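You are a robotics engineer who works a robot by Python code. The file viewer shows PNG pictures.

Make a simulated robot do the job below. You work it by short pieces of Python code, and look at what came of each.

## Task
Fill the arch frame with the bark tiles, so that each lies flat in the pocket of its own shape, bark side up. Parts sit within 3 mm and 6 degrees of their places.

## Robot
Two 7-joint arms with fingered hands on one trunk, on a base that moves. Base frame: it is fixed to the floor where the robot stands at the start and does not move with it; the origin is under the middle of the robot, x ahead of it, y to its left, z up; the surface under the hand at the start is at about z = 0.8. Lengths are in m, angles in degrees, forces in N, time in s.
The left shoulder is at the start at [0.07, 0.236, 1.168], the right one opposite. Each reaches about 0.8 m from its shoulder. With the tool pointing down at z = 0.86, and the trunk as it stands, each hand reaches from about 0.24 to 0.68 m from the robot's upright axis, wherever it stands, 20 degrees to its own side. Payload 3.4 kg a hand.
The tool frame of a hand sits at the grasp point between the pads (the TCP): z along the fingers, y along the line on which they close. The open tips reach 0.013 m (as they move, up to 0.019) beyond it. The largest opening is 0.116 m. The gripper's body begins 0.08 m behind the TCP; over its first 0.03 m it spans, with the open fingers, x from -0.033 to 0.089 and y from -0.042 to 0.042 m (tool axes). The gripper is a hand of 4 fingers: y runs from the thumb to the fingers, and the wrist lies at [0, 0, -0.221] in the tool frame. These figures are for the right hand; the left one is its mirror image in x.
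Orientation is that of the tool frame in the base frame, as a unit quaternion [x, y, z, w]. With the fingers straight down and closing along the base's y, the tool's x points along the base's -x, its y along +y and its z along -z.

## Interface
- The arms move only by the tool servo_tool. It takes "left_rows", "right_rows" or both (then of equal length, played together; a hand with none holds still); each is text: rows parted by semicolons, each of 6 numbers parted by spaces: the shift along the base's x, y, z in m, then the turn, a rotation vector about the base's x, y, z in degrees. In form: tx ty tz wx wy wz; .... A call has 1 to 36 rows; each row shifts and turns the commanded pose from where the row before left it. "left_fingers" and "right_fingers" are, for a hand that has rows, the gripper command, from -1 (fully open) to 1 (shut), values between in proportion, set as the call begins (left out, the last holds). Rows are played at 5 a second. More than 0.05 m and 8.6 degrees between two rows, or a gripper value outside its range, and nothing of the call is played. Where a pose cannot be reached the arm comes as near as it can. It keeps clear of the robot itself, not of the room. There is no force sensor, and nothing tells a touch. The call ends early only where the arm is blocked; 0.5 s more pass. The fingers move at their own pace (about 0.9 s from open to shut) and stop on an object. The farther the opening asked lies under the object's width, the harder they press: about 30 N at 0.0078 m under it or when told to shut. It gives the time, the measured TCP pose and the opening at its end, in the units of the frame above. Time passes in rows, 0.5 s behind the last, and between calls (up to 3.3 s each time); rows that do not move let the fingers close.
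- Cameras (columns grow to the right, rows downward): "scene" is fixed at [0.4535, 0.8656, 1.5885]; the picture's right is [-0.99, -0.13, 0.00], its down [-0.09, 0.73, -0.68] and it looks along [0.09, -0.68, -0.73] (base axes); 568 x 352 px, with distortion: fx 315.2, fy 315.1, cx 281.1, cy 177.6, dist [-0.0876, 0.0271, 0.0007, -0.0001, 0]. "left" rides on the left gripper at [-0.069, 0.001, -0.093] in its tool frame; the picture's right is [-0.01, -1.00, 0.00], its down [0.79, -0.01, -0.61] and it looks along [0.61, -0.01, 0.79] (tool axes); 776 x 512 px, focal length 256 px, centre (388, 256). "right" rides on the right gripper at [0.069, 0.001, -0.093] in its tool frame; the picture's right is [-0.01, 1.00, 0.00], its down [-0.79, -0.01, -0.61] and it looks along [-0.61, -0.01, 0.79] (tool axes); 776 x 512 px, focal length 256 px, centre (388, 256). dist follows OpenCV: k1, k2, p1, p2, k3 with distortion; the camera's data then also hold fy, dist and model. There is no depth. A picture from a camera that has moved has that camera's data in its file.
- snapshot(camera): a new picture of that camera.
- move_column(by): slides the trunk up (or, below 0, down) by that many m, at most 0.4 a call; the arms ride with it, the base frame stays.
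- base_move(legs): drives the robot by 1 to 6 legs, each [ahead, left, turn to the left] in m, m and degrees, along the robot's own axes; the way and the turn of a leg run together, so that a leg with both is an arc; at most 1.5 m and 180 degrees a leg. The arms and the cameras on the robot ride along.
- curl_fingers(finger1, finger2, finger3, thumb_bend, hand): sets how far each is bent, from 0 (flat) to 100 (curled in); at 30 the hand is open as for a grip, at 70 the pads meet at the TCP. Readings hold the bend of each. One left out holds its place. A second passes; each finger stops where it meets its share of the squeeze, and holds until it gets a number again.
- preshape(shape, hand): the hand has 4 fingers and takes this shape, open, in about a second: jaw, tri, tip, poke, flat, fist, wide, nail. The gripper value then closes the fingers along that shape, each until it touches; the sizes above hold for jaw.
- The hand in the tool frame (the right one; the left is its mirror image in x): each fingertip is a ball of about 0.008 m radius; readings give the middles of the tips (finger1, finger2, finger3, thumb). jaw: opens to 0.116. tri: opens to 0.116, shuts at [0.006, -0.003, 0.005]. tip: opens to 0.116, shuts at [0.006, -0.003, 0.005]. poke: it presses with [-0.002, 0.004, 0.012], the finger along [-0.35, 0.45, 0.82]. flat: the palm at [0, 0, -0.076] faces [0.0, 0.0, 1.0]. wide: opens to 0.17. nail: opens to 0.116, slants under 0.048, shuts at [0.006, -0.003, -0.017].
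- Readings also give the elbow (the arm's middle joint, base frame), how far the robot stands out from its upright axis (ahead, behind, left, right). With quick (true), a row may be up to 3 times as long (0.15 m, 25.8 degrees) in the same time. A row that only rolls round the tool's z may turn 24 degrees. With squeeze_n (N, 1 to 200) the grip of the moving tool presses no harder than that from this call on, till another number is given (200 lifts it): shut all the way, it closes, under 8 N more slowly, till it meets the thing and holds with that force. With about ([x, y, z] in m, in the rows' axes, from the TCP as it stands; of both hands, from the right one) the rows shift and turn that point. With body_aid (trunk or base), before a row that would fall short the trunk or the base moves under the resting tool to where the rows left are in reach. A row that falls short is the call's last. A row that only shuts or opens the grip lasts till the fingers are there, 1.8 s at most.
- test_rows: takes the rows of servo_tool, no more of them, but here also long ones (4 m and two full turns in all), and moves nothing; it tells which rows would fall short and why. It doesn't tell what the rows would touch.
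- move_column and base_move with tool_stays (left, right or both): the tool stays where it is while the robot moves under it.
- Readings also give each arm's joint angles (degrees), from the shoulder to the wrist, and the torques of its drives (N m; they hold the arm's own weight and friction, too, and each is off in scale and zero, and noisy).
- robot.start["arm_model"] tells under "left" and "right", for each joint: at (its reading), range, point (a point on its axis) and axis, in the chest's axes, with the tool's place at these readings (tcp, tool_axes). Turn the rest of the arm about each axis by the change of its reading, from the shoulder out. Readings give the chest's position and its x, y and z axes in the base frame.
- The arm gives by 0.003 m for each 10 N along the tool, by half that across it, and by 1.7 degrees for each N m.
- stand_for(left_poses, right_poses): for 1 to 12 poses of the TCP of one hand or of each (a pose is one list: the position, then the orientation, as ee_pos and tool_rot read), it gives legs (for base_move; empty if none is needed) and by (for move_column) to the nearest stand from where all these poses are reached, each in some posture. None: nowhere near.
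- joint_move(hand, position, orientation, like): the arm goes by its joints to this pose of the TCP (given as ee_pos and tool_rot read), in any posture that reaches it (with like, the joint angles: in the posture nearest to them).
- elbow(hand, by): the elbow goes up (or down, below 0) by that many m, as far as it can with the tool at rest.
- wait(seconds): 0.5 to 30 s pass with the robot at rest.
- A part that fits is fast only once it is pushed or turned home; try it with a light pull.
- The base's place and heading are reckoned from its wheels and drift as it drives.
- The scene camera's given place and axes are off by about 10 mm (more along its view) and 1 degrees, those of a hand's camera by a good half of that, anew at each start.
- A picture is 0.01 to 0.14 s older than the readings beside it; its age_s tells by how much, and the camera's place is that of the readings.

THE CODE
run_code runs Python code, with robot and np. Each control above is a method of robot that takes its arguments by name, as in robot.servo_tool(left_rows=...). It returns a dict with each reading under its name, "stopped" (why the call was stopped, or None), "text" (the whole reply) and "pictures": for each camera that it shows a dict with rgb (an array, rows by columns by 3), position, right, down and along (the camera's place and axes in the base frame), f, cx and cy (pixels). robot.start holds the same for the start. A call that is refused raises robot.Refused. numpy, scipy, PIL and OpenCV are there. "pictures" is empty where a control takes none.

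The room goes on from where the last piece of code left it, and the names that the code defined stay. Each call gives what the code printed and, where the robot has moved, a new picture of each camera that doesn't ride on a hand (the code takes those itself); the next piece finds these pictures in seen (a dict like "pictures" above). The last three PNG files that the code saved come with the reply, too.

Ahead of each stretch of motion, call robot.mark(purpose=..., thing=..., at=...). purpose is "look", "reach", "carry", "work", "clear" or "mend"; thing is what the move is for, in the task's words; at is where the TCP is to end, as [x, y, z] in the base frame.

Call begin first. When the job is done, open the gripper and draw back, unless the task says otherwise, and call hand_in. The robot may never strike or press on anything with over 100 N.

Request:
begin()

```text
The code runs in /workdir/runs/start0.
t: 0.0
left_ee_pos: [0.4386, 0.2817, 1.1243]
left_tool_rot: [0.0, 1.0, 0.0, -0.001]
left_grip_width: 0.1159
left_shape: jaw
left_bend: [30.0, 30.0, 30.0, 30.0]
left_fingertips: [[-0.0194, 0.066, 0.0048], [0.0183, 0.0657, 0.005], [0.0184, -0.066, 0.0047], [-0.0197, -0.0659, 0.0053]]
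left_joint angles: [102.7, 59.6, -73.4, 102.0, 103.0, -115.2, 136.3]
left_joint torques: [9.5, -1.27, 5.61, -0.98, -0.07, 0.01, 0.08]
left_elbow: [0.2255, 0.46, 1.2149]
right_ee_pos: [0.4589, -0.1484, 1.1244]
right_tool_rot: [0.001, 1.0, 0.0, -0.001]
right_grip_width: 0.116
right_shape: jaw
right_bend: [30.0, 30.0, 30.0, 30.0]
right_fingertips: [[0.0188, 0.0665, 0.0051], [-0.019, 0.0666, 0.0047], [-0.0193, -0.066, 0.0051], [0.0195, -0.0664, 0.0055]]
right_joint angles: [98.5, 36.0, -68.8, 94.6, -80.3, 115.2, 152.0]
right_joint torques: [10.94, -0.31, 4.23, -0.5, -0.07, 0.0, -0.06]
right_elbow: [0.3031, -0.3782, 1.2144]
trunk travel left (down, up): [-0.675, 0.265]
robot x, y, heading: [-0.002, 0.0009, -0.2]
stands out: [0.533, 0.263, 0.529, 0.448]
chest position: [0.0044, 0.0003, 1.1694]
chest axes: [[1.0, 0.0, -0.0028], [0.0, 1.0, -0.0005], [0.0028, 0.0005, 1.0]]
at 0 s; pictures: scene
```

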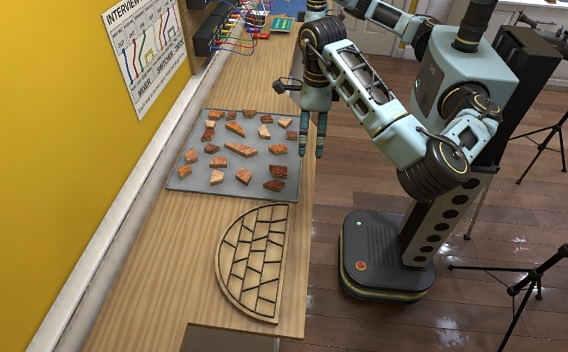

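```python
from PIL import Image
import cv2, os, pickle
print(robot.start.keys())
P={}
for c in ['scene','left','right']:
    r=robot.snapshot(camera=c)
    p=r['pictures'][c]; P[c]=p
    print(c,{k:v for k,v in p.items() if k!='rgb'})
    im=Image.fromarray(p['rgb'])
    if c=='scene': im=im.crop((150,90,330,340)).resize((900,1250),Image.BICUBIC)
    else: im=im.resize((1552,1024),Image.BICUBIC)
    im.save(f'{c}0.png')
print(robot.start['arm_model'])
```

```text
dict_keys(['stopped', 'text', 't', 'left_ee_pos', 'left_tool_rot', 'left_grip_width', 'left_shape', 'left_bend', 'left_fingertips', 'left_joint angles', 'left_joint torques', 'left_elbow', 'right_ee_pos', 'right_tool_rot', 'right_grip_width', 'right_shape', 'right_bend', 'right_fingertips', 'right_joint angles', 'right_joint torques', 'right_elbow', 'trunk travel left (down, up)', 'robot x, y, heading', 'stands out', 'chest position', 'chest axes', 'pictures', 'arm_model'])
scene {'position': array([0.4535, 0.8656, 1.5885]), 'right': array([-0.9921, -0.1251,  0.    ]), 'down': array([-0.0917,  0.727 , -0.6805]), 'along': array([ 0.0851, -0.6751, -0.7328]), 'f': 315.2, 'cx': 281.1, 'cy': 177.6, 'fy': 315.1, 'dist': array([-0.0876,  0.0271,  0.0007, -0.0001,  0.    ]), 'model': 'radial', 'age_s': 0.046}
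left {'position': array([0.5061, 0.2826, 1.2172]), 'right': array([ 8.9e-03, -1.0e+00, -8.0e-04]), 'down': array([-0.7934, -0.0076,  0.6086]), 'along': array([-0.6087, -0.0049, -0.7934]), 'f': 255.6, 'cx': 388.0, 'cy': 256.0, 'age_s': 0.025}
right {'position': array([ 0.3891, -0.1472,  1.2177]), 'right': array([ 0.01  ,  1.    , -0.0017]), 'down': array([ 0.7962, -0.0069,  0.6051]), 'along': array([ 0.6049, -0.0074, -0.7962]), 'f': 255.6, 'cx': 388.0, 'cy': 256.0, 'age_s': 0.032}
{'left': {'at': [102.66, 59.63, -73.39, 101.97, 102.98, -115.23, 136.25], 'range': [[-66.0, 170.0], [-23.0, 147.0], [-147.0, 147.0], [2.0, 144.0], [-164.0, 164.0], [-115.0, 115.0], [-172.0, 172.0]], 'point': [[0.0667, 0.1686, 0.0004], [0.0667, 0.2355, 0.0004], [0.1071, 0.3063, 0.0096], [0.2228, 0.4576, 0.0444], [0.3017, 0.4154, 0.092], [0.4305, 0.2806, 0.1804], [0.4308, 0.2806, 0.1254]], 'axis': [[0.0, -1.0, -0.0005], [-0.2219, -0.0005, 0.9751], [-0.493, -0.8627, -0.1126], [0.4531, -0.1441, -0.8797], [-0.6243, 0.6532, -0.4285], [-0.7219, -0.692, -0.0031], [-0.0041, -0.0002, 1.0]], 'slides': [False, False, False, False, False, False, False], 'tcp': [0.4314, 0.2807, -0.041], 'tool_axes': [[-1.0, -0.0007, -0.0041], [-0.0007, 1.0, 0.0002], [0.0041, 0.0002, -1.0]]}, 'right': {'at': [98.46, 36.04, -68.84, 94.61, -80.32, 115.22, 152.01], 'range': [[-66.0, 170.0], [-23.0, 147.0], [-147.0, 147.0], [2.0, 144.0], [-164.0, 164.0], [-115.0, 115.0], [-172.0, 172.0]], 'point': [[0.0667, -0.1698, 0.0002], [0.0667, -0.2367, 0.0002], [0.1323, -0.285, 0.0101], [0.2994, -0.376, 0.0458], [0.3644, -0.3135, 0.0919], [0.4516, -0.1487, 0.1803], [0.4518, -0.1486, 0.1253]], 'axis': [[0.0, -1.0, -0.0005], [0.1499, 0.0005, -0.9887], [0.7995, -0.5884, 0.1209], [-0.3498, -0.2924, 0.89], [0.4226, 0.7987, 0.4284], [-0.883, 0.4693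, -0.0039], [0.0047, 0.0005, -1.0]], 'slides': [False, False, False, False, False, False, False], 'tcp': [0.4526, -0.1486, -0.0411], 'tool_axes': [[-1.0, 0.0, -0.0047], [0.0, 1.0, 0.0005], [0.0047, 0.0005, -1.0]]}}
at 0 s; pictures: scene0.png, left0.png, right0.png
```

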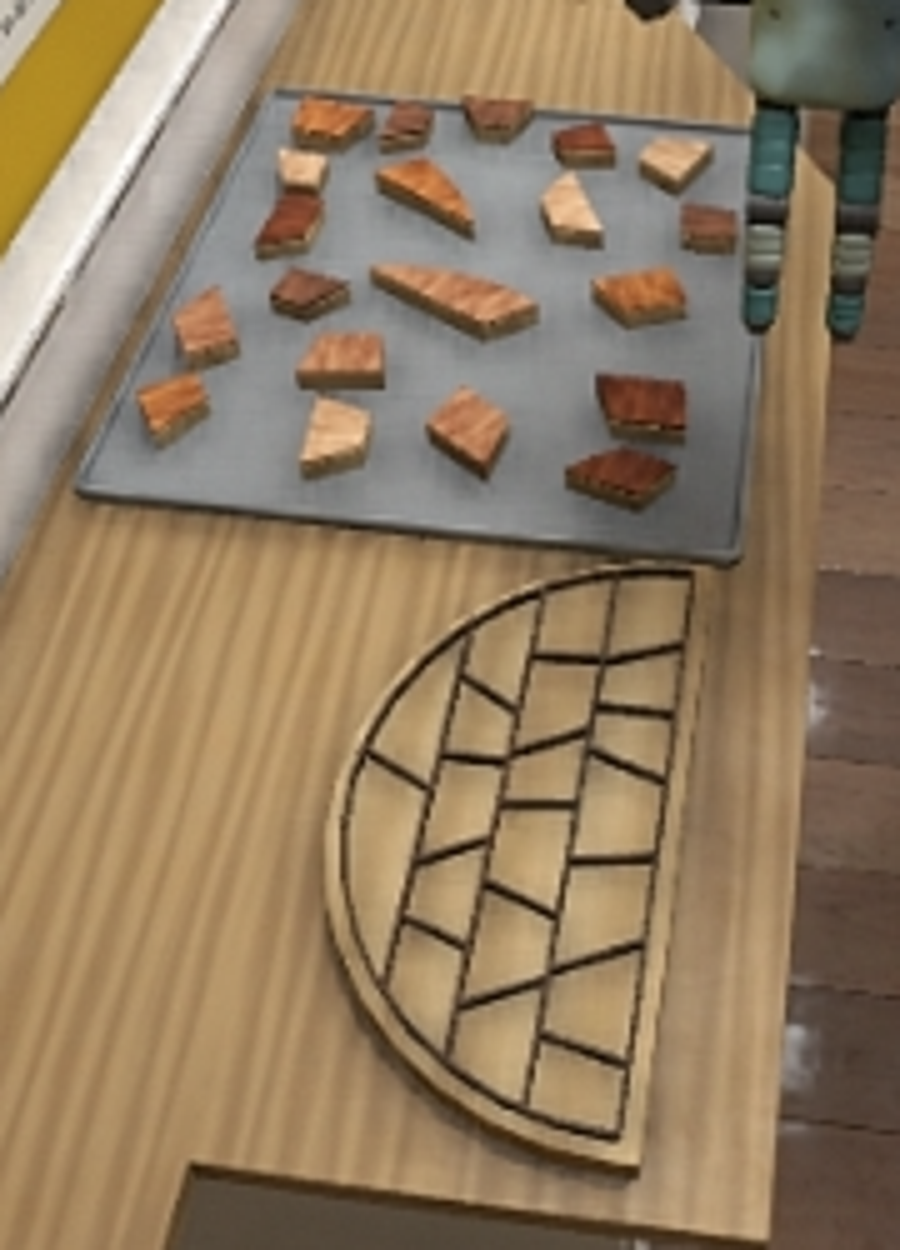

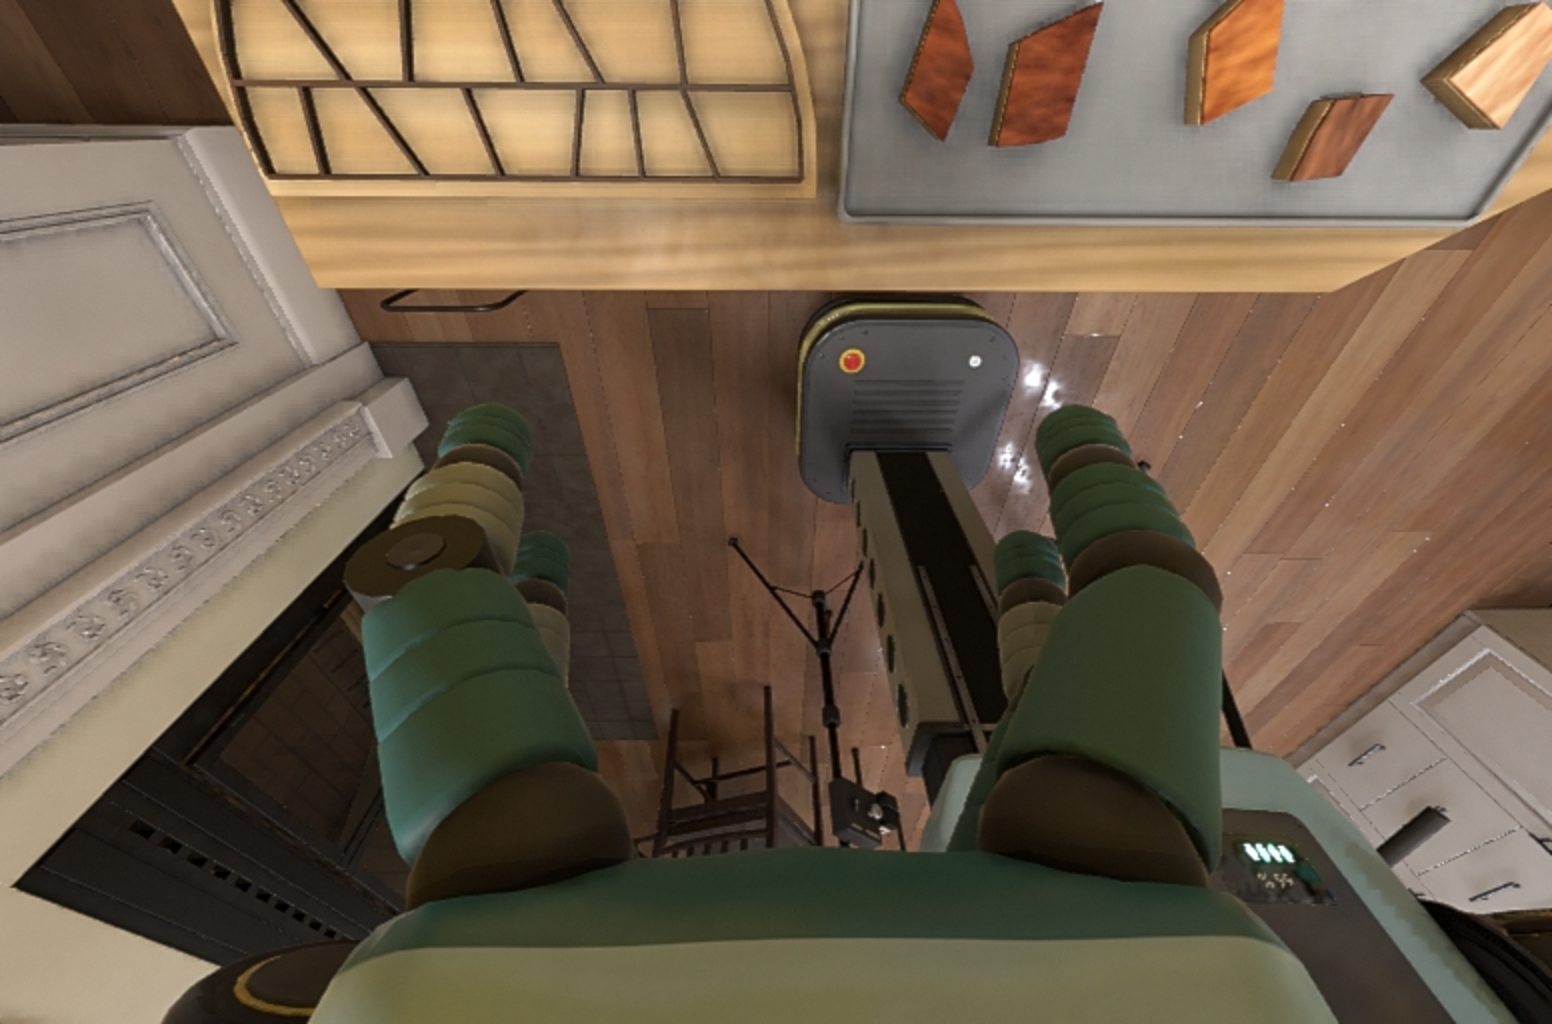

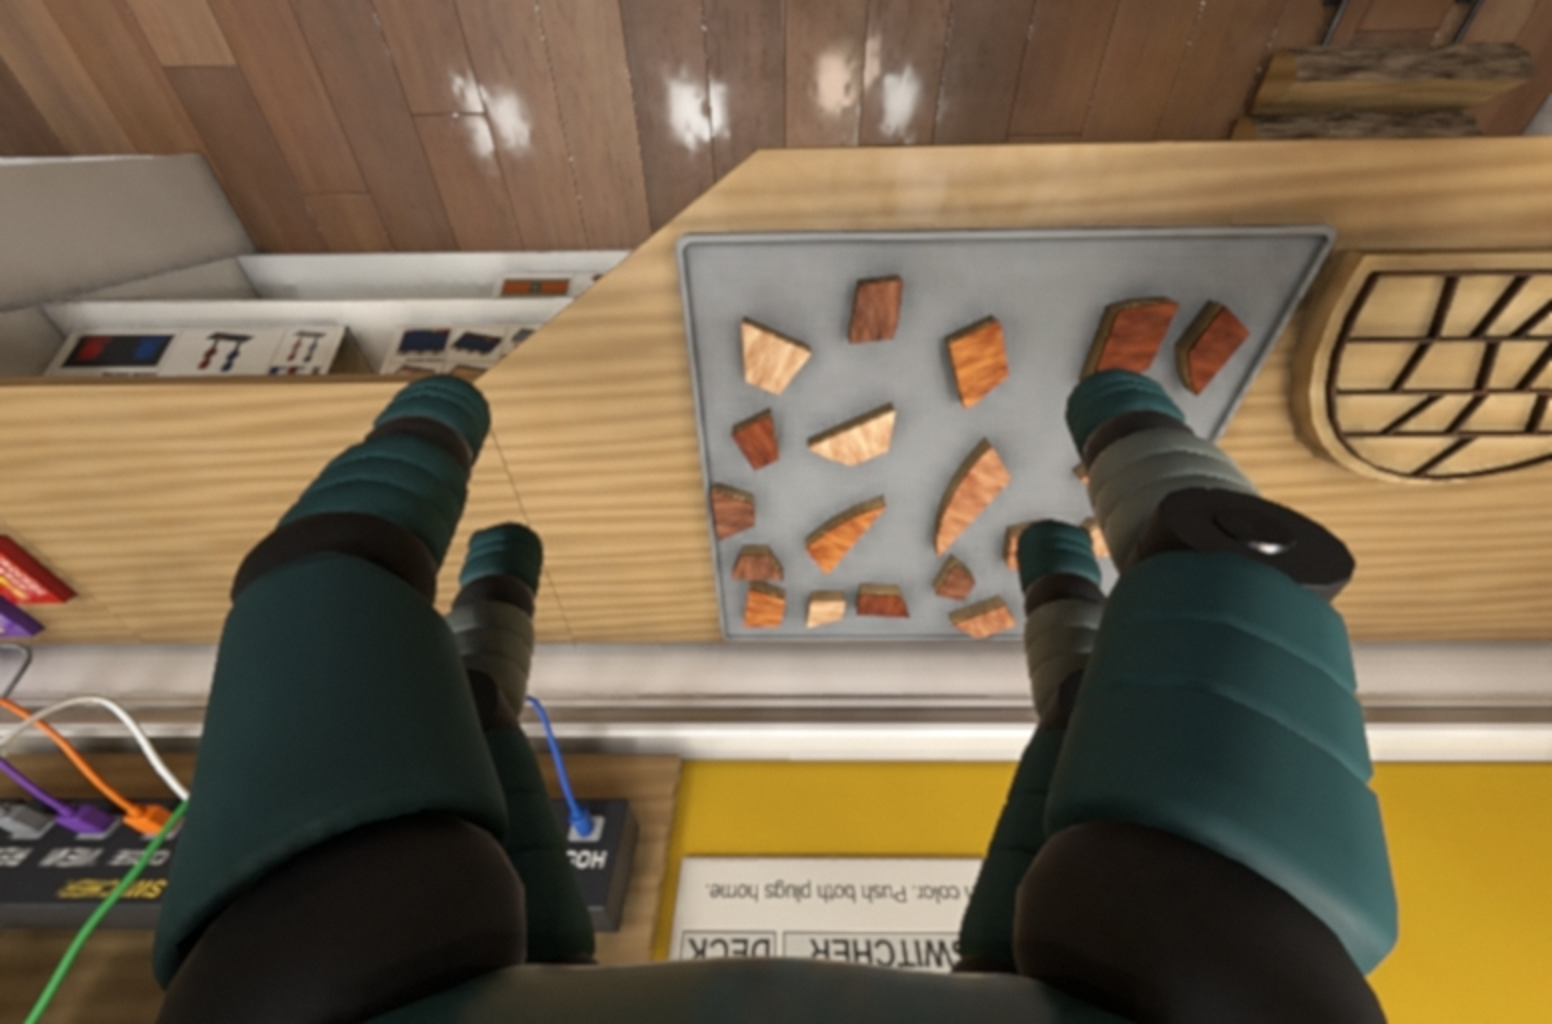

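```python
from scipy.spatial.transform import Rotation as Rot
from scipy.optimize import least_squares
def camR(p): return np.array([p['right'],p['down'],p['along']])  # rows
def proj(p,X):
    X=np.asarray(X,float); Xc=(X-p['position'])@camR(p).T
    x=Xc[...,0]/Xc[...,2]; y=Xc[...,1]/Xc[...,2]
    if 'dist' in p:
        k1,k2,p1,p2,k3=p['dist']; r2=x*x+y*y; d=1+k1*r2+k2*r2*r2+k3*r2**3
        x,y=x*d+2*p1*x*y+p2*(r2+2*x*x), y*d+p1*(r2+2*y*y)+2*p2*x*y
    u=p['f']*x+p['cx']; v=p.get('fy',p['f'])*y+p['cy']
    bad=Xc[...,2]<0.01
    return np.stack([np.where(bad,-1e4,u),np.where(bad,-1e4,v)],-1)
def ray(p,uv):
    uv=np.asarray(uv,float)
    x=(uv[...,0]-p['cx'])/p['f']; y=(uv[...,1]-p['cy'])/p.get('fy',p['f'])
    if 'dist' in p:
        k1,k2,p1,p2,k3=p['dist']; x0,y0=x,y
        for _ in range(10):
            r2=x*x+y*y; d=1+k1*r2+k2*r2*r2+k3*r2**3
            x,y=(x0-(2*p1*x*y+p2*(r2+2*x*x)))/d,(y0-(p1*(r2+2*y*y)+2*p2*x*y))/d
    return np.stack([x,y,np.ones_like(x)],-1)@camR(p)
def back(p,uv,z):
    d=ray(p,uv); t=(z-p['position'][2])/d[...,2]
    return p['position']+d*t[...,None]
def rect(p,z,x0,x1,y0,y1,res=0.0005):
    # picture: up = +x, right = -y
    xs=np.arange(x1,x0,-res); ys=np.arange(y1,y0,-res)
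    Y,X=np.meshgrid(ys,xs)
    uv=proj(p,np.stack([X,Y,np.full_like(X,z)],-1)).astype(np.float32)
    return cv2.remap(p['rgb'],uv[...,0],uv[...,1],cv2.INTER_CUBIC)
def grid(im,x0,x1,y0,y1,res,step=0.05):
    im=im.copy()
    for x in np.arange(np.ceil(x0/step)*step,x1,step):
        r=int(round((x1-x)/res)); cv2.line(im,(0,r),(8,r),(0,0,255),1); cv2.putText(im,f'{x:.2f}',(10,r+4),0,0.4,(0,0,255),1)
    for y in np.arange(np.ceil(y0/step)*step,y1,step):
        c=int(round((y1-y)/res)); cv2.line(im,(c,0),(c,8),(0,0,255),1); cv2.putText(im,f'{y:.2f}',(c-15,20),0,0.4,(0,0,255),1)
    return im
box=(0.3,0.95,-0.35,0.7)
for c in P:
    Image.fromarray(grid(rect(P[c],0.8,*box,0.0007),*box,0.0007)).save(f'r_{c}.png')
```

```text
at 0 s; pictures: r_scene.png, r_left.png, r_right.png
```

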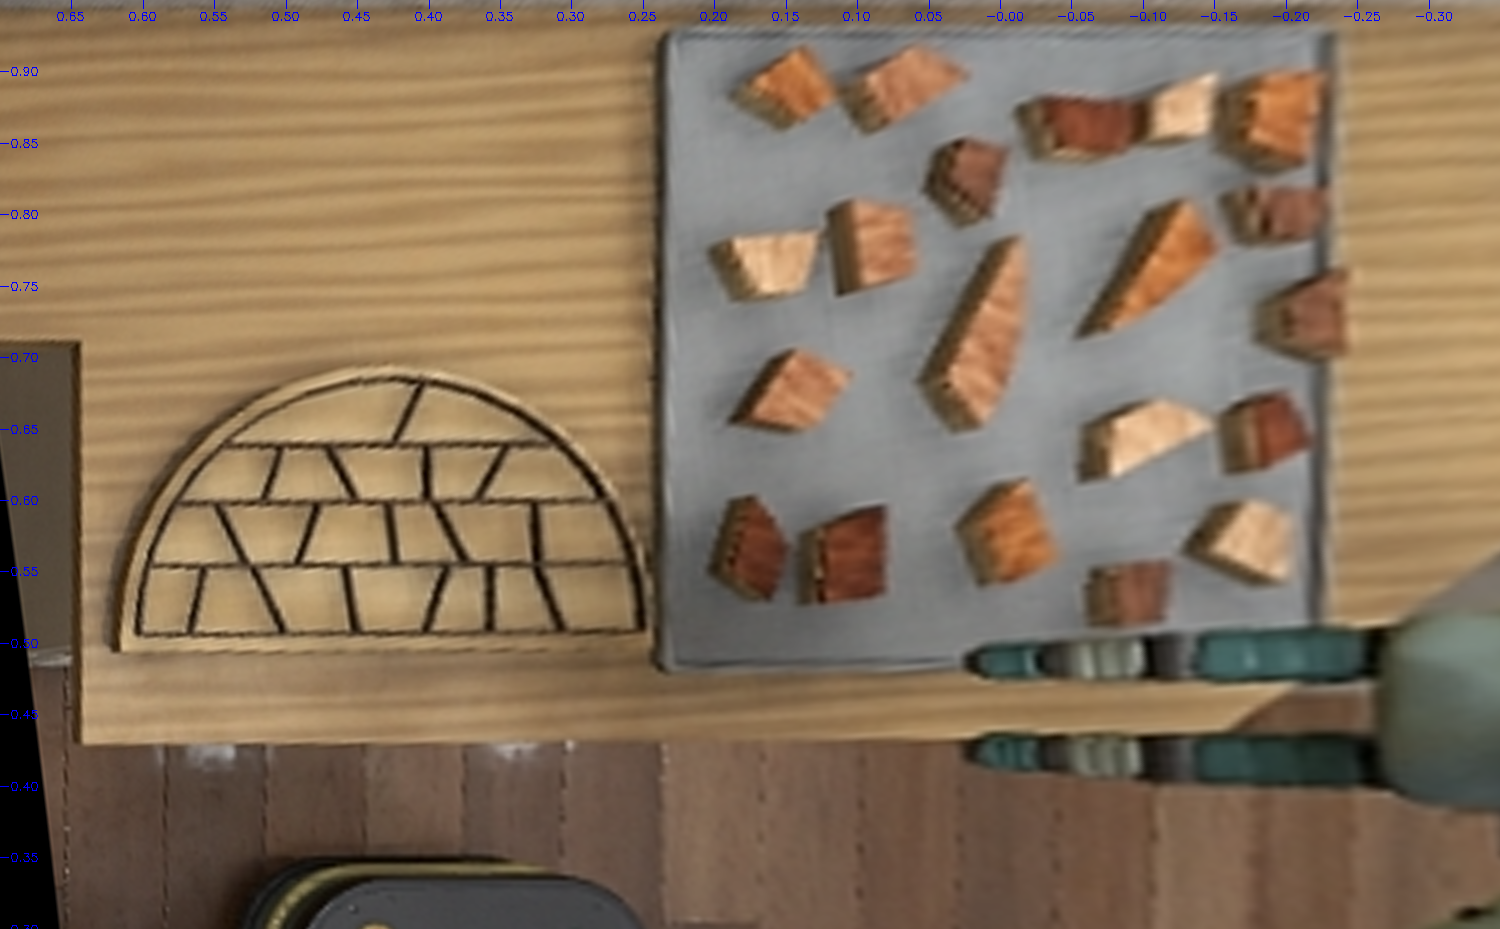

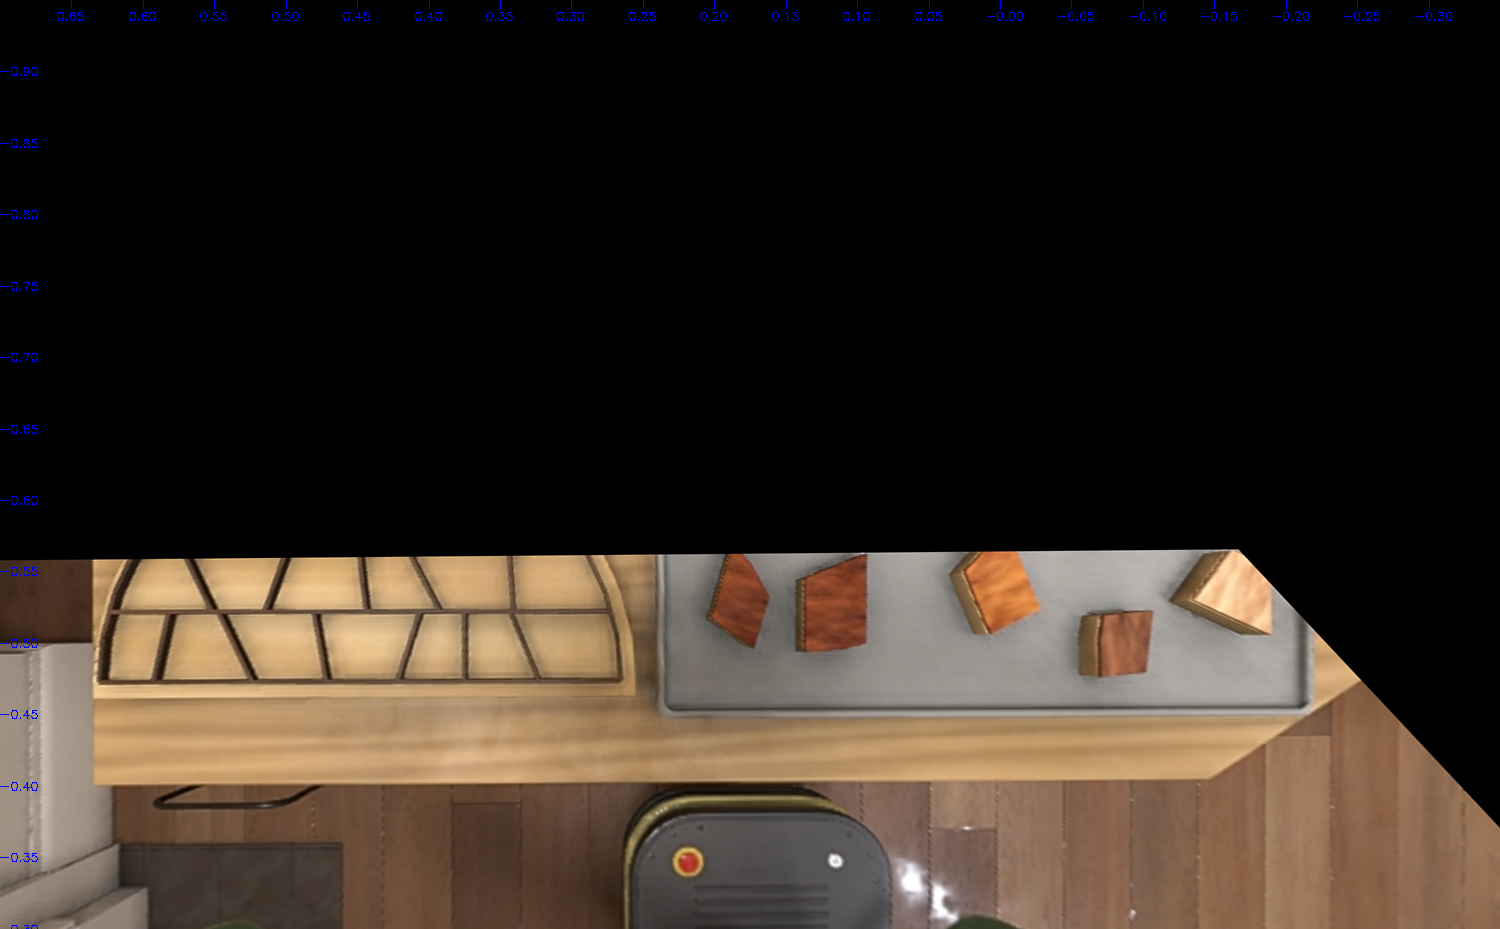

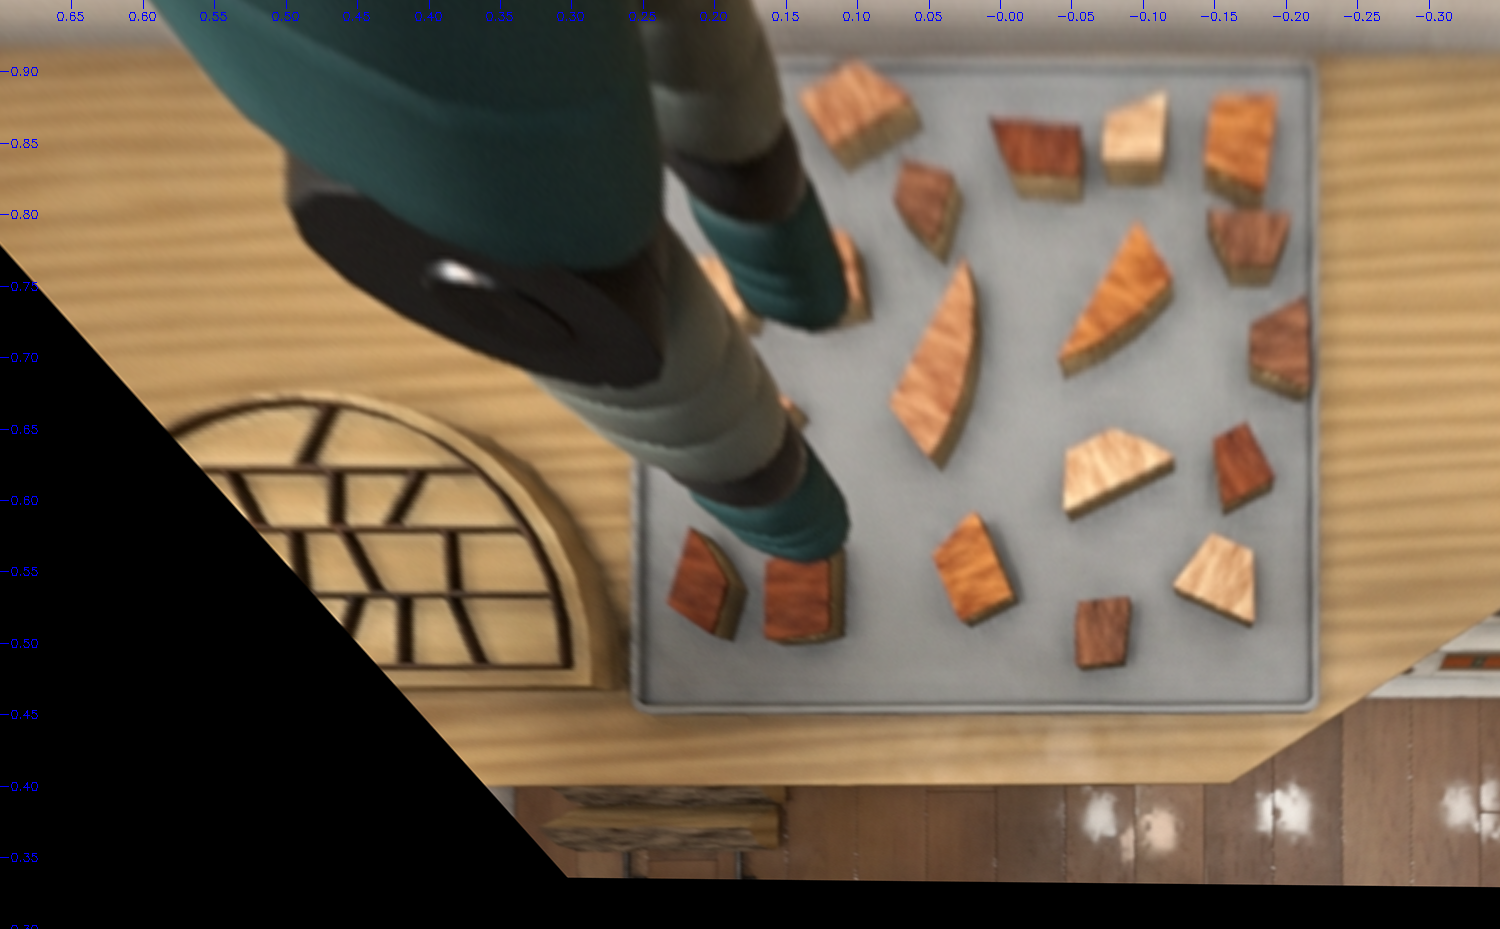

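```python
def tri(obs):
    A=np.zeros((3,3));b=np.zeros(3)
    for p,uv in obs:
        d=ray(p,np.array(uv,float)); d/=np.linalg.norm(d); M=np.eye(3)-np.outer(d,d); A+=M; b+=M@p['position']
    X=np.linalg.solve(A,b); return X,[np.round(proj(p,X)-uv,1) for p,uv in obs]
L=P['left'];R_=P['right'];S=P['scene']
h=lambda u,v:((u+.5)/2-.5,(v+.5)/2-.5)
print('table corner',tri([(L,h(1331,291)),(R_,h(756,150))]))
print('frame corner',tri([(L,h(803,180)),(R_,h(1371,271))]))
print('frame board corner',tri([(L,h(815,197)),(R_,h(1361,253))]))
print('tile corner',tri([(L,h(1340,176)),(R_,h(860,279))]))
print('tile corner',tri([(L,h(1393,94)),(R_,h(851,342))]))
print('tile corner',tri([(L,h(946,140)),(R_,h(1220,304))]))
AM=robot.start['arm_model']
def fk(side,q):
    m=AM[side]; Rm=np.eye(3); t=np.zeros(3); pts=[]
    for i in range(7):
        a=np.array(m['axis'][i]);a/=np.linalg.norm(a); p0=np.array(m['point'][i])
        pts.append(Rm@p0+t)
        Ri=Rot.from_rotvec(a*np.radians(q[i]-m['at'][i])).as_matrix()
        t=t+Rm@(p0-Ri@p0); Rm=Rm@Ri
    return Rm@np.array(m['tcp'])+t, Rm@np.array(m['tool_axes']).T, np.array(pts)
for q in ([0,0,0,0,0,0,0],[0,0,0,90,0,0,0],[0,0,0,2,0,0,0],[0,0,0,20,0,0,0]):
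    p,Rm,pts=fk('left',q); print(q,p.round(3),Rm.round(2).tolist(),pts.round(3).tolist())
Image.fromarray(S['rgb']).resize((1704,1056),Image.BICUBIC).save('s.png')
```

```text
table corner (array([ 0.40243596, -0.16205421,  0.78438654]), [array([ 0.5, -0.4]), array([ 0.1, -0.7])])
frame corner (array([0.47550219, 0.2659553 , 0.83099478]), [array([-0.1,  0.7]), array([-0.4,  0.5])])
frame board corner (array([0.46543101, 0.25749727, 0.82482109]), [array([-0.2,  0.9]), array([-0.6,  0.7])])
tile corner (array([ 0.48022214, -0.08763161,  0.81576867]), [array([-0.1,  0.2]), array([-0. ,  0.1])])
tile corner (array([ 0.52373046, -0.09047519,  0.81790645]), [array([ 1.9, -1.7]), array([ 0.4, -1.2])])
tile corner (array([0.49755495, 0.1775481 , 0.82471509]), [array([ 0.1, -0.2]), array([ 0.1, -0.2])])
[0, 0, 0, 0, 0, 0, 0] [ 0.069  0.236 -0.798] [[-0.0, 1.0, 0.0], [1.0, 0.0, 0.0], [0.0, 0.0, -1.0]] [[0.067, 0.169, 0.0], [0.067, 0.235, 0.0], [0.067, 0.236, -0.082], [0.096, 0.236, -0.273], [0.068, 0.236, -0.37], [0.068, 0.236, -0.577], [0.068, 0.236, -0.632]]
[0, 0, 0, 90, 0, 0, 0] [ 0.621  0.236 -0.3  ] [[0.0, -0.0, 1.0], [1.0, -0.0, -0.0], [0.0, 1.0, 0.0]] [[0.067, 0.169, 0.0], [0.067, 0.235, 0.0], [0.067, 0.236, -0.082], [0.096, 0.236, -0.273], [0.193, 0.236, -0.301], [0.4, 0.236, -0.301], [0.455, 0.236, -0.301]]
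[0, 0, 0, 2, 0, 0, 0] [ 0.087  0.236 -0.799] [[-0.0, 1.0, 0.04], [1.0, 0.0, 0.0], [0.0, 0.04, -1.0]] [[0.067, 0.169, 0.0], [0.067, 0.235, 0.0], [0.067, 0.236, -0.082], [0.096, 0.236, -0.273], [0.071, 0.236, -0.371], [0.079, 0.236, -0.577], [0.081, 0.236, -0.632]]
[0, 0, 0, 20, 0, 0, 0] [ 0.25   0.236 -0.776] [[-0.0, 0.94, 0.34], [1.0, -0.0, 0.0], [0.0, 0.34, -0.94]] [[0.067, 0.169, 0.0], [0.067, 0.235, 0.0], [0.067, 0.236, -0.082], [0.096, 0.236, -0.273], [0.103, 0.236, -0.374], [0.174, 0.236, -0.568], [0.193, 0.236, -0.619]]
at 0 s; pictures: s.png
```

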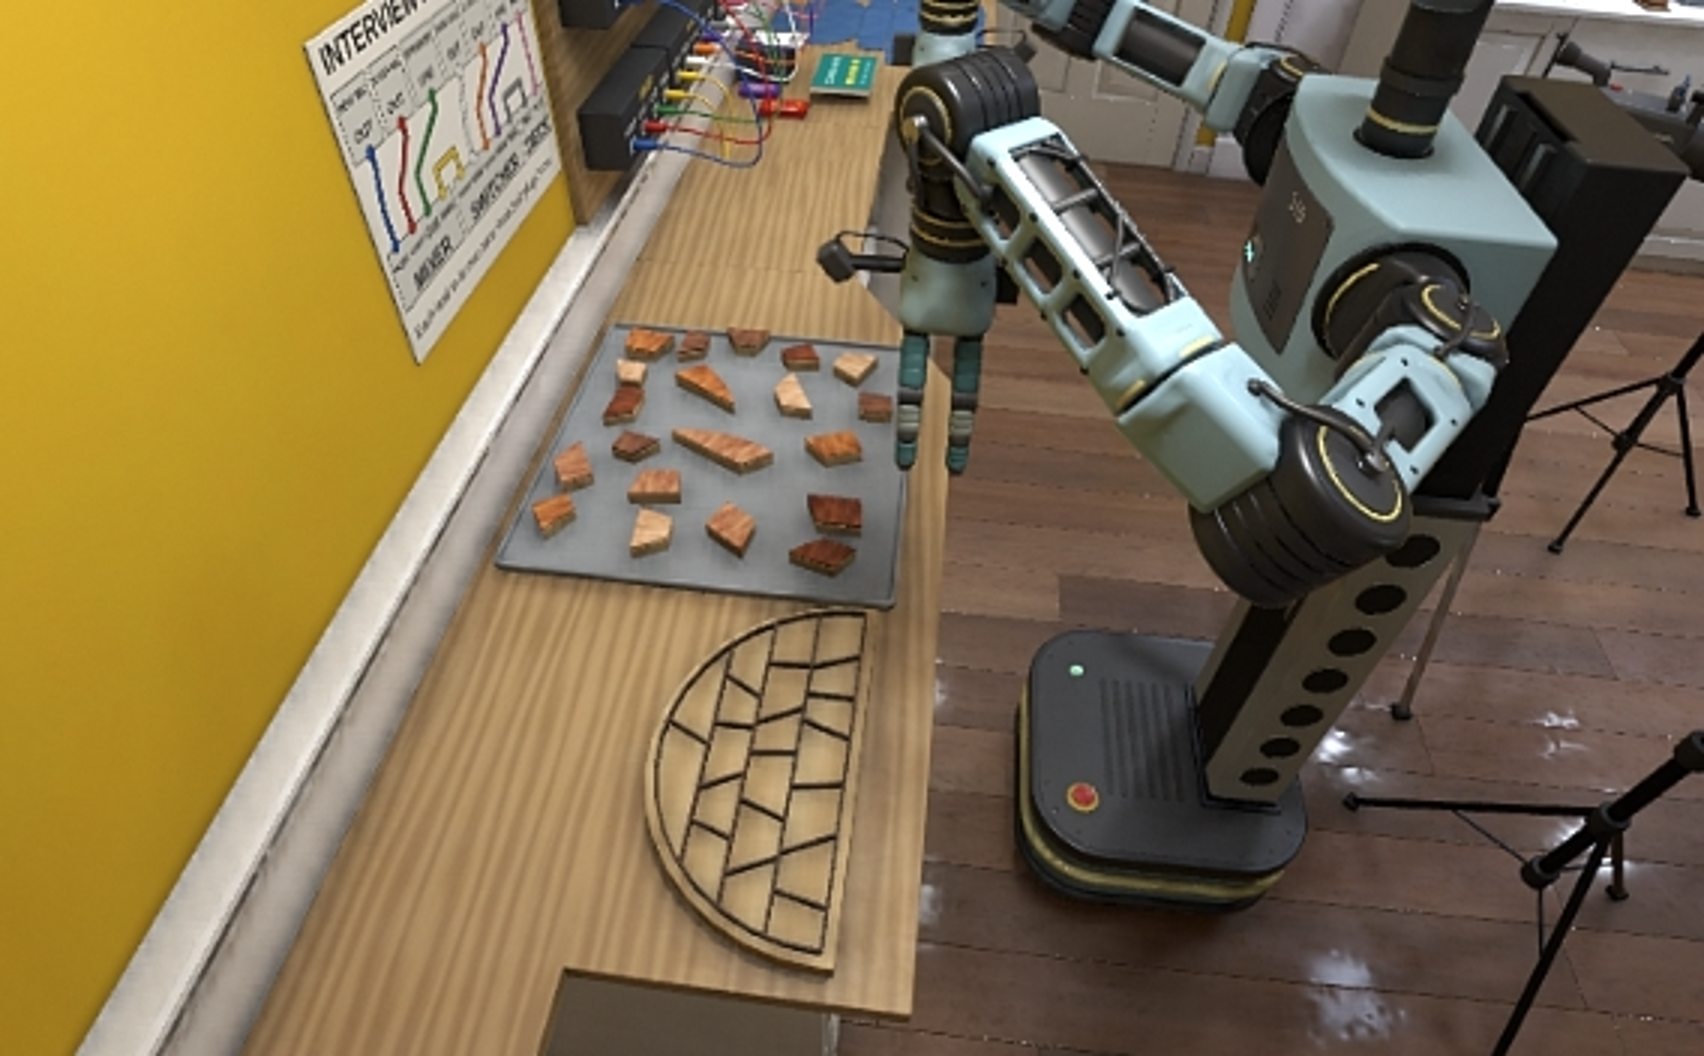

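```python
import time
LOG=[]; SHOTS=[]
ST={'last':robot.start}
def pose(r,side='left'): return np.array(r[side+'_ee_pos']), Rot.from_quat(r[side+'_tool_rot'])
def Rdown(yaw): # yaw 0: tool x = -X, y=+Y, z=-Z; yaw about base z
    return Rot.from_euler('z',yaw,degrees=True)*Rot.from_quat([0,1,0,0])
def yaw_of(R):
    m=R.as_matrix(); return np.degrees(np.arctan2(-m[0,1],m[1,1]))
def fmt(rows): return '; '.join(' '.join(f'{v:.5f}' for v in r) for r in rows)
def ease(n):
    t=np.linspace(0,1,n+1); return 0.5*(t)+0.5*(3*t*t-2*t**3)
def line_rows(dp,dr,vmax=0.045,wmax=8.0):
    dp=np.array(dp,float);dr=np.array(dr,float)
    n=int(np.ceil(max(np.linalg.norm(dp)/vmax,np.linalg.norm(dr)/wmax,1e-6)*1.25))
    s=np.diff(ease(n)); return [np.r_[dp*k,dr*k] for k in s]
p0,R0=pose(robot.start,'right')
for tgt,yw in (([0.2,-0.38,0.88],0),([0.17,-0.40,0.86],0),([0.2,-0.40,0.86],20),([0.22,-0.40,0.86],-20)):
    rows=line_rows(np.array(tgt)-p0,[0,0,yw])
    print(tgt,yw,robot.test_rows(right_rows=fmt(rows))['text'])
ex=[[0.86,-0.165,0.815],[0.87,0.15,0.815],[0.5,0.585,0.84],[0.5,0.29,0.84],[0.63,0.45,0.84],[0.7,-0.19,0.815]]
print(robot.stand_for(left_poses=[list(e)+list(Rdown(120).as_quat()) for e in ex])['text'])
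ex+= [[0.5,-0.08,0.815],[0.52,0.12,0.815],[0.53,0,0.87]]
print(robot.stand_for(left_poses=[list(e)+list(Rdown(120).as_quat()) for e in ex])['text'])
print(fk('left',[102.7, 59.6, -73.4, 102.0, 103.0, -115.2, 126.3])[1].round(2))
```

```text
[0.2, -0.38, 0.88] 0 right hand would fall short: row 8, 9, 10, 11, 12 (row 8: joint 4 at its end (1 is at the shoulder); short by 0.032 m and 0.0 degrees; the last pose is in reach with the trunk moved by 0.1 m; with body_aid the robot looks for a place from which the rows are in reach)
right fingertips at the last pose, as now bent (base frame): [[0.18, -0.314, 0.876], [0.218, -0.314, 0.876], [0.218, -0.446, 0.876], [0.18, -0.446, 0.876]]
[0.17, -0.4, 0.86] 0 right hand would fall short: row 8, 9, 10, 11, 12, 13 (row 8: joint 4 at its end (1 is at the shoulder); short by 0.041 m and 0.0 degrees; the last pose is in reach with the trunk moved by 0.05 m; with body_aid the robot looks for a place from which the rows are in reach)
right fingertips at the last pose, as now bent (base frame): [[0.15, -0.334, 0.856], [0.188, -0.334, 0.856], [0.188, -0.466, 0.856], [0.15, -0.466, 0.856]]
[0.2, -0.4, 0.86] 20 right hand would fall short: row 9, 10, 11, 12, 13 (row 9: joint 4 at its end (1 is at the shoulder); short by 0.038 m and 2.0 degrees; the last pose is in reach with the trunk moved by 0.05 m; with body_aid the robot looks for a place from which the rows are in reach)
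right fingertips at the last pose, as now bent (base frame): [[0.159, -0.344, 0.856], [0.194, -0.331, 0.856], [0.239, -0.455, 0.856], [0.204, -0.468, 0.856]]
[0.22, -0.4, 0.86] -20 right hand would fall short: row 10, 11 (row 10: joint 4 at its end (1 is at the shoulder); short by 0.025 m and 1.0 degrees; another posture of the arm reaches the last pose; with body_aid the robot looks for a place from which the rows are in reach)
right fingertips at the last pose, as now bent (base frame): [[0.224, -0.331, 0.856], [0.259, -0.344, 0.856], [0.214, -0.468, 0.856], [0.179, -0.455, 0.856]]
legs: [[0.15, 0.0, 0.0], [0.0, 0.0, -60.0]]
by: -0.1
legs: None
by: None
[[-0.98  0.17  0.  ]
 [ 0.17  0.98  0.  ]
 [-0.    0.   -1.  ]]
at 0 s; pictures: scene
```

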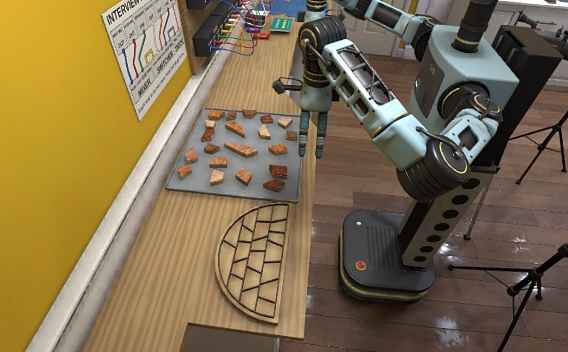

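```python
for uv in [(1400,710),(1557,548),(1350,800),(1618,895),(1690,512)]:
    print(back(S,np.array(uv)/3,0.0).round(2))
for uv in [(1030,680),(1060,632),(1200,650),(1030,810),(1100,858),(1290,860),(1305,820)]:
    print('base',back(S,np.array(uv)/3,0.2).round(2))
for tgt,yw in (([0.2,-0.5,0.9],0),([0.17,-0.5,0.88],0),([0.2,-0.48,0.86],15)):
    rows=line_rows(np.array(tgt)-p0,[0,0,yw])
    print(tgt,yw,robot.test_rows(right_rows=fmt(rows))['text'])
```

```text
[-0.53 -0.26  0.  ]
[-1.04 -0.76 -0.  ]
[-0.38 -0.04  0.  ]
[-0.83  0.1   0.  ]
[-1.44 -0.93  0.  ]
base [ 0.24 -0.1   0.2 ]
base [ 0.19 -0.22  0.2 ]
base [-0.07 -0.21  0.2 ]
base [0.25 0.15 0.2 ]
base [0.14 0.21 0.2 ]
base [-0.16  0.19  0.2 ]
base [-0.19  0.11  0.2 ]
[0.2, -0.5, 0.9] 0 every row is in reach
right fingertips at the last pose, as now bent (base frame): [[0.18, -0.434, 0.896], [0.218, -0.434, 0.896], [0.218, -0.566, 0.896], [0.18, -0.566, 0.896]]
[0.17, -0.5, 0.88] 0 every row is in reach
right fingertips at the last pose, as now bent (base frame): [[0.15, -0.434, 0.876], [0.188, -0.434, 0.876], [0.188, -0.566, 0.876], [0.15, -0.566, 0.876]]
[0.2, -0.48, 0.86] 15 every row is in reach
right fingertips at the last pose, as now bent (base frame): [[0.163, -0.421, 0.856], [0.2, -0.411, 0.856], [0.234, -0.538, 0.856], [0.198, -0.548, 0.856]]
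at 0 s; pictures: scene
```

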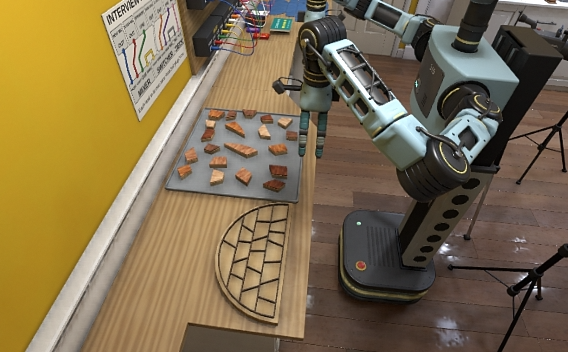

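```python
def snap(cam='left',name=None,scale=2):
    r=robot.snapshot(camera=cam); p=r['pictures'][cam]
    rr=r if 'left_ee_pos' in r else ST['last']
    if cam!='scene':
        p['tcp'],p['R']=pose(rr,cam); p['tips']=np.array(rr[cam+'_fingertips']); p['w']=rr[cam+'_grip_width']
    p['cam']=cam; p['base']=rr['robot x, y, heading']; p['name']=name; p['id']=len(SHOTS)
    SHOTS.append(p)
    if name: Image.fromarray(p['rgb']).resize((int(p['rgb'].shape[1]*scale),int(p['rgb'].shape[0]*scale)),Image.BICUBIC).save(name+'.png')
    return p
def brief(r,side='left'):
    p,R=pose(r,side)
    print('t',r['t'],'stop',r['stopped'],'pos',p.round(4),'yaw',round(yaw_of(R),2),'ztool',R.as_matrix()[:,2].round(3),'w',r[side+'_grip_width'],'q',r[side+'_joint angles'],'chest',r['chest position'],'base',r['robot x, y, heading'])
tgt=[0.17,-0.5,0.88]
robot.mark(purpose='clear',thing='right hand, out of the way of the tray',at=tgt)
r=robot.servo_tool(right_rows=fmt(line_rows(np.array(tgt)-p0,[0,0,0]))); ST['last']=r
brief(r,'right'); brief(r)
print(robot.snapshot(camera='right').keys())
pr=snap('right','right1')
```

```text
t 4.2 stop None pos [ 0.1681 -0.5016  0.8785] yaw -0.11 ztool [-0.002  0.    -1.   ] w 0.116 q [74.8, 138.3, -98.1, 131.8, -93.7, 69.0, 83.4] chest [0.0017, -0.0005, 1.1672] base [-0.002, 0.0009, -0.2]
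t 4.2 stop None pos [0.4378 0.2817 1.1241] yaw -0.0 ztool [-0.002  0.    -1.   ] w 0.1159 q [102.7, 59.1, -73.5, 101.1, 102.9, -115.4, 135.9] chest [0.0017, -0.0005, 1.1672] base [-0.002, 0.0009, -0.2]
dict_keys(['stopped', 'text', 'taken', 'pictures'])
at 4 s; pictures: scene, right1.png
```

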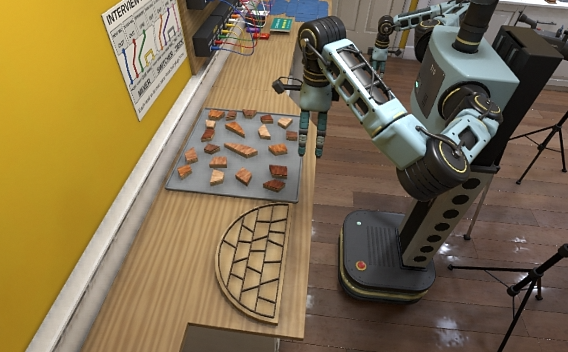

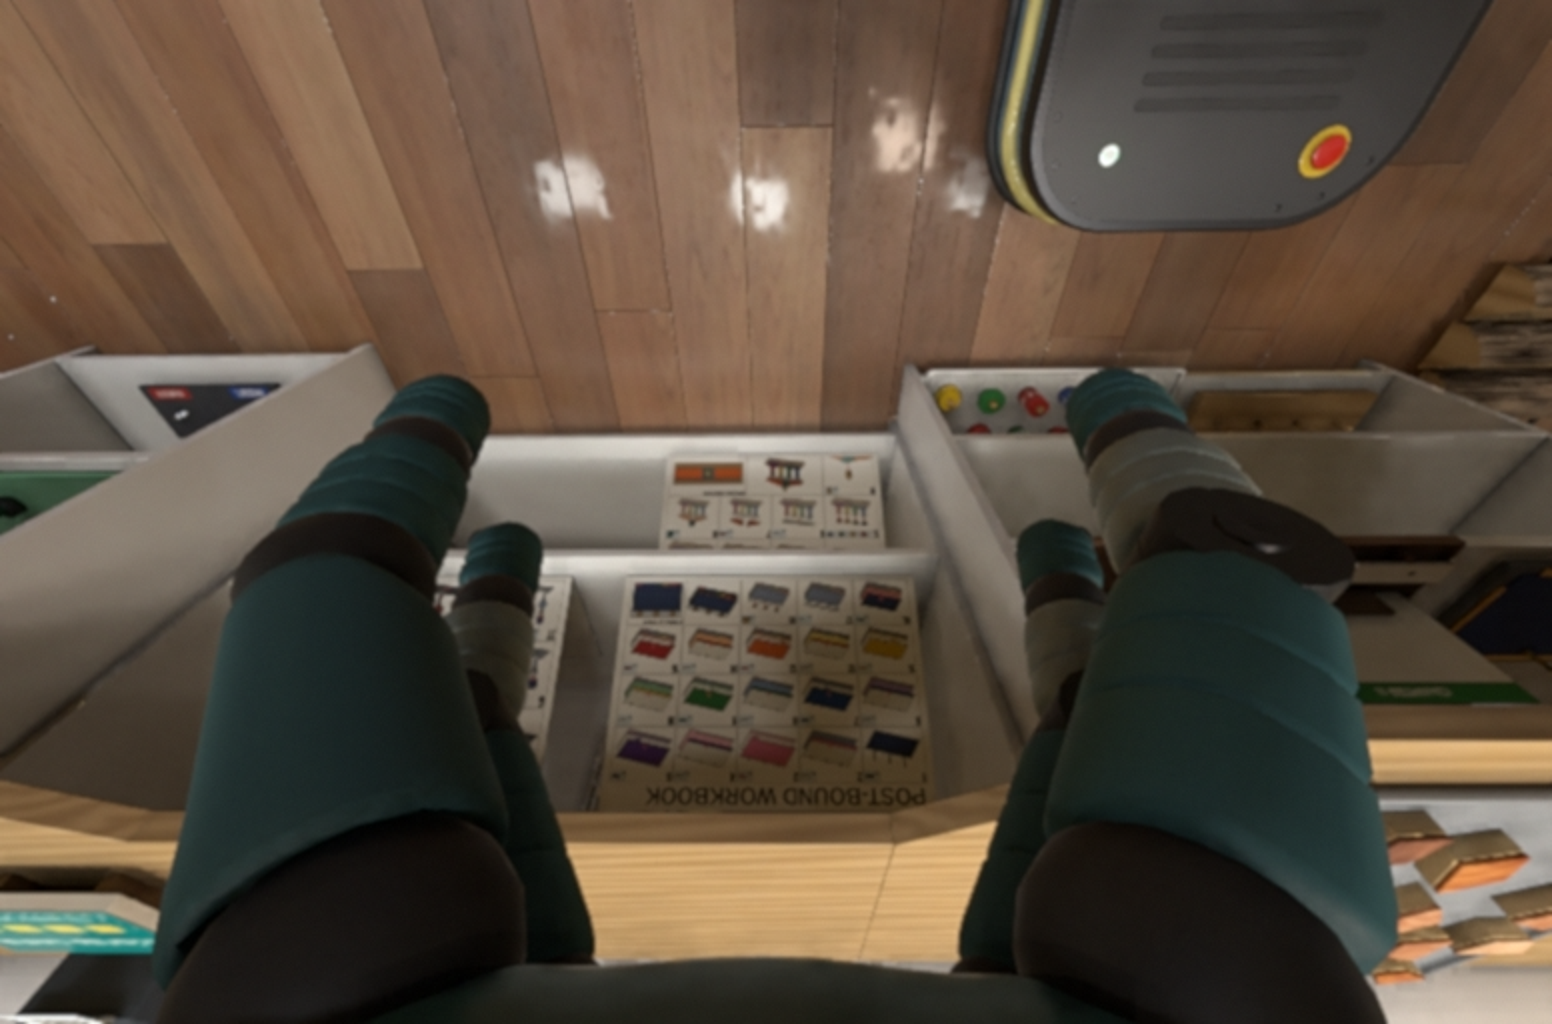

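```python
for uv in [(912,366),(1180,368),(1368,364),(895,433),(470,436),(368,346),(1424,368)]:
    print(uv,back(pr,np.array(h(*uv)),0.0).round(3),back(pr,np.array(h(*uv)),0.06).round(3))
for uv in [(1090,231),(1260,229),(1340,208),(1410,140),(1480,10),(1040,150),(1055,0)]:
    print('base top',uv,back(pr,np.array(h(*uv)),0.2).round(3),back(pr,np.array(h(*uv)),0.25).round(3))
print('light',tri([(pr,h(1109,155)),(L,h(975,361))]))
print('estop',tri([(pr,h(1328,150)),(L,h(851,361))]))
for uv in [(990,160),(1005,200),(1010,0)]:
    print('base low',uv,back(pr,np.array(h(*uv)),0.03).round(3))
bx=(-0.3,0.9,-1.0,0.8)
Image.fromarray(grid(rect(pr,0.0,*bx,0.0015),*bx,0.0015,0.1)).save('floor.png')
```

```text
(912, 366) [ 0.48  -0.237  0.   ] [ 0.456 -0.253  0.06 ]
(1180, 368) [0.489 0.291 0.   ] [0.465 0.242 0.06 ]
(1368, 364) [ 0.484  0.655 -0.   ] [0.46  0.584 0.06 ]
(895, 433) [ 0.628 -0.251  0.   ] [ 0.595 -0.266  0.06 ]
(470, 436) [ 0.627 -1.162  0.   ] [ 0.594 -1.121  0.06 ]
(368, 346) [ 0.431 -1.285  0.   ] [ 0.411 -1.236  0.06 ]
(1424, 368) [0.493 0.771 0.   ] [0.469 0.693 0.06 ]
base top (1090, 231) [ 0.217 -0.081  0.2  ] [ 0.21  -0.108  0.25 ]
base top (1260, 229) [0.217 0.146 0.2  ] [0.209 0.104 0.25 ]
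base top (1340, 208) [0.193 0.236 0.2  ] [0.187 0.189 0.25 ]
base top (1410, 140) [0.122 0.275 0.2  ] [0.121 0.225 0.25 ]
base top (1480, 10) [0.008 0.266 0.2  ] [0.014 0.217 0.25 ]
base top (1040, 150) [ 0.128 -0.174  0.2  ] [ 0.126 -0.195  0.25 ]
base top (1055, 0) [-0.004 -0.198  0.2  ] [ 0.003 -0.218  0.25 ]
light (array([ 0.1332996 , -0.10918271,  0.23980605]), [array([-0.5,  0.7]), array([-0.2,  0.4])])
estop (array([0.13223571, 0.13613613, 0.24842111]), [array([-1.8,  1.6]), array([-0.4,  0.9])])
base low (990, 160) [ 0.146 -0.175  0.03 ]
base low (1005, 200) [ 0.198 -0.139  0.03 ]
base low (1010, 0) [-0.027 -0.191  0.03 ]
at 4 s; pictures: floor.png
```

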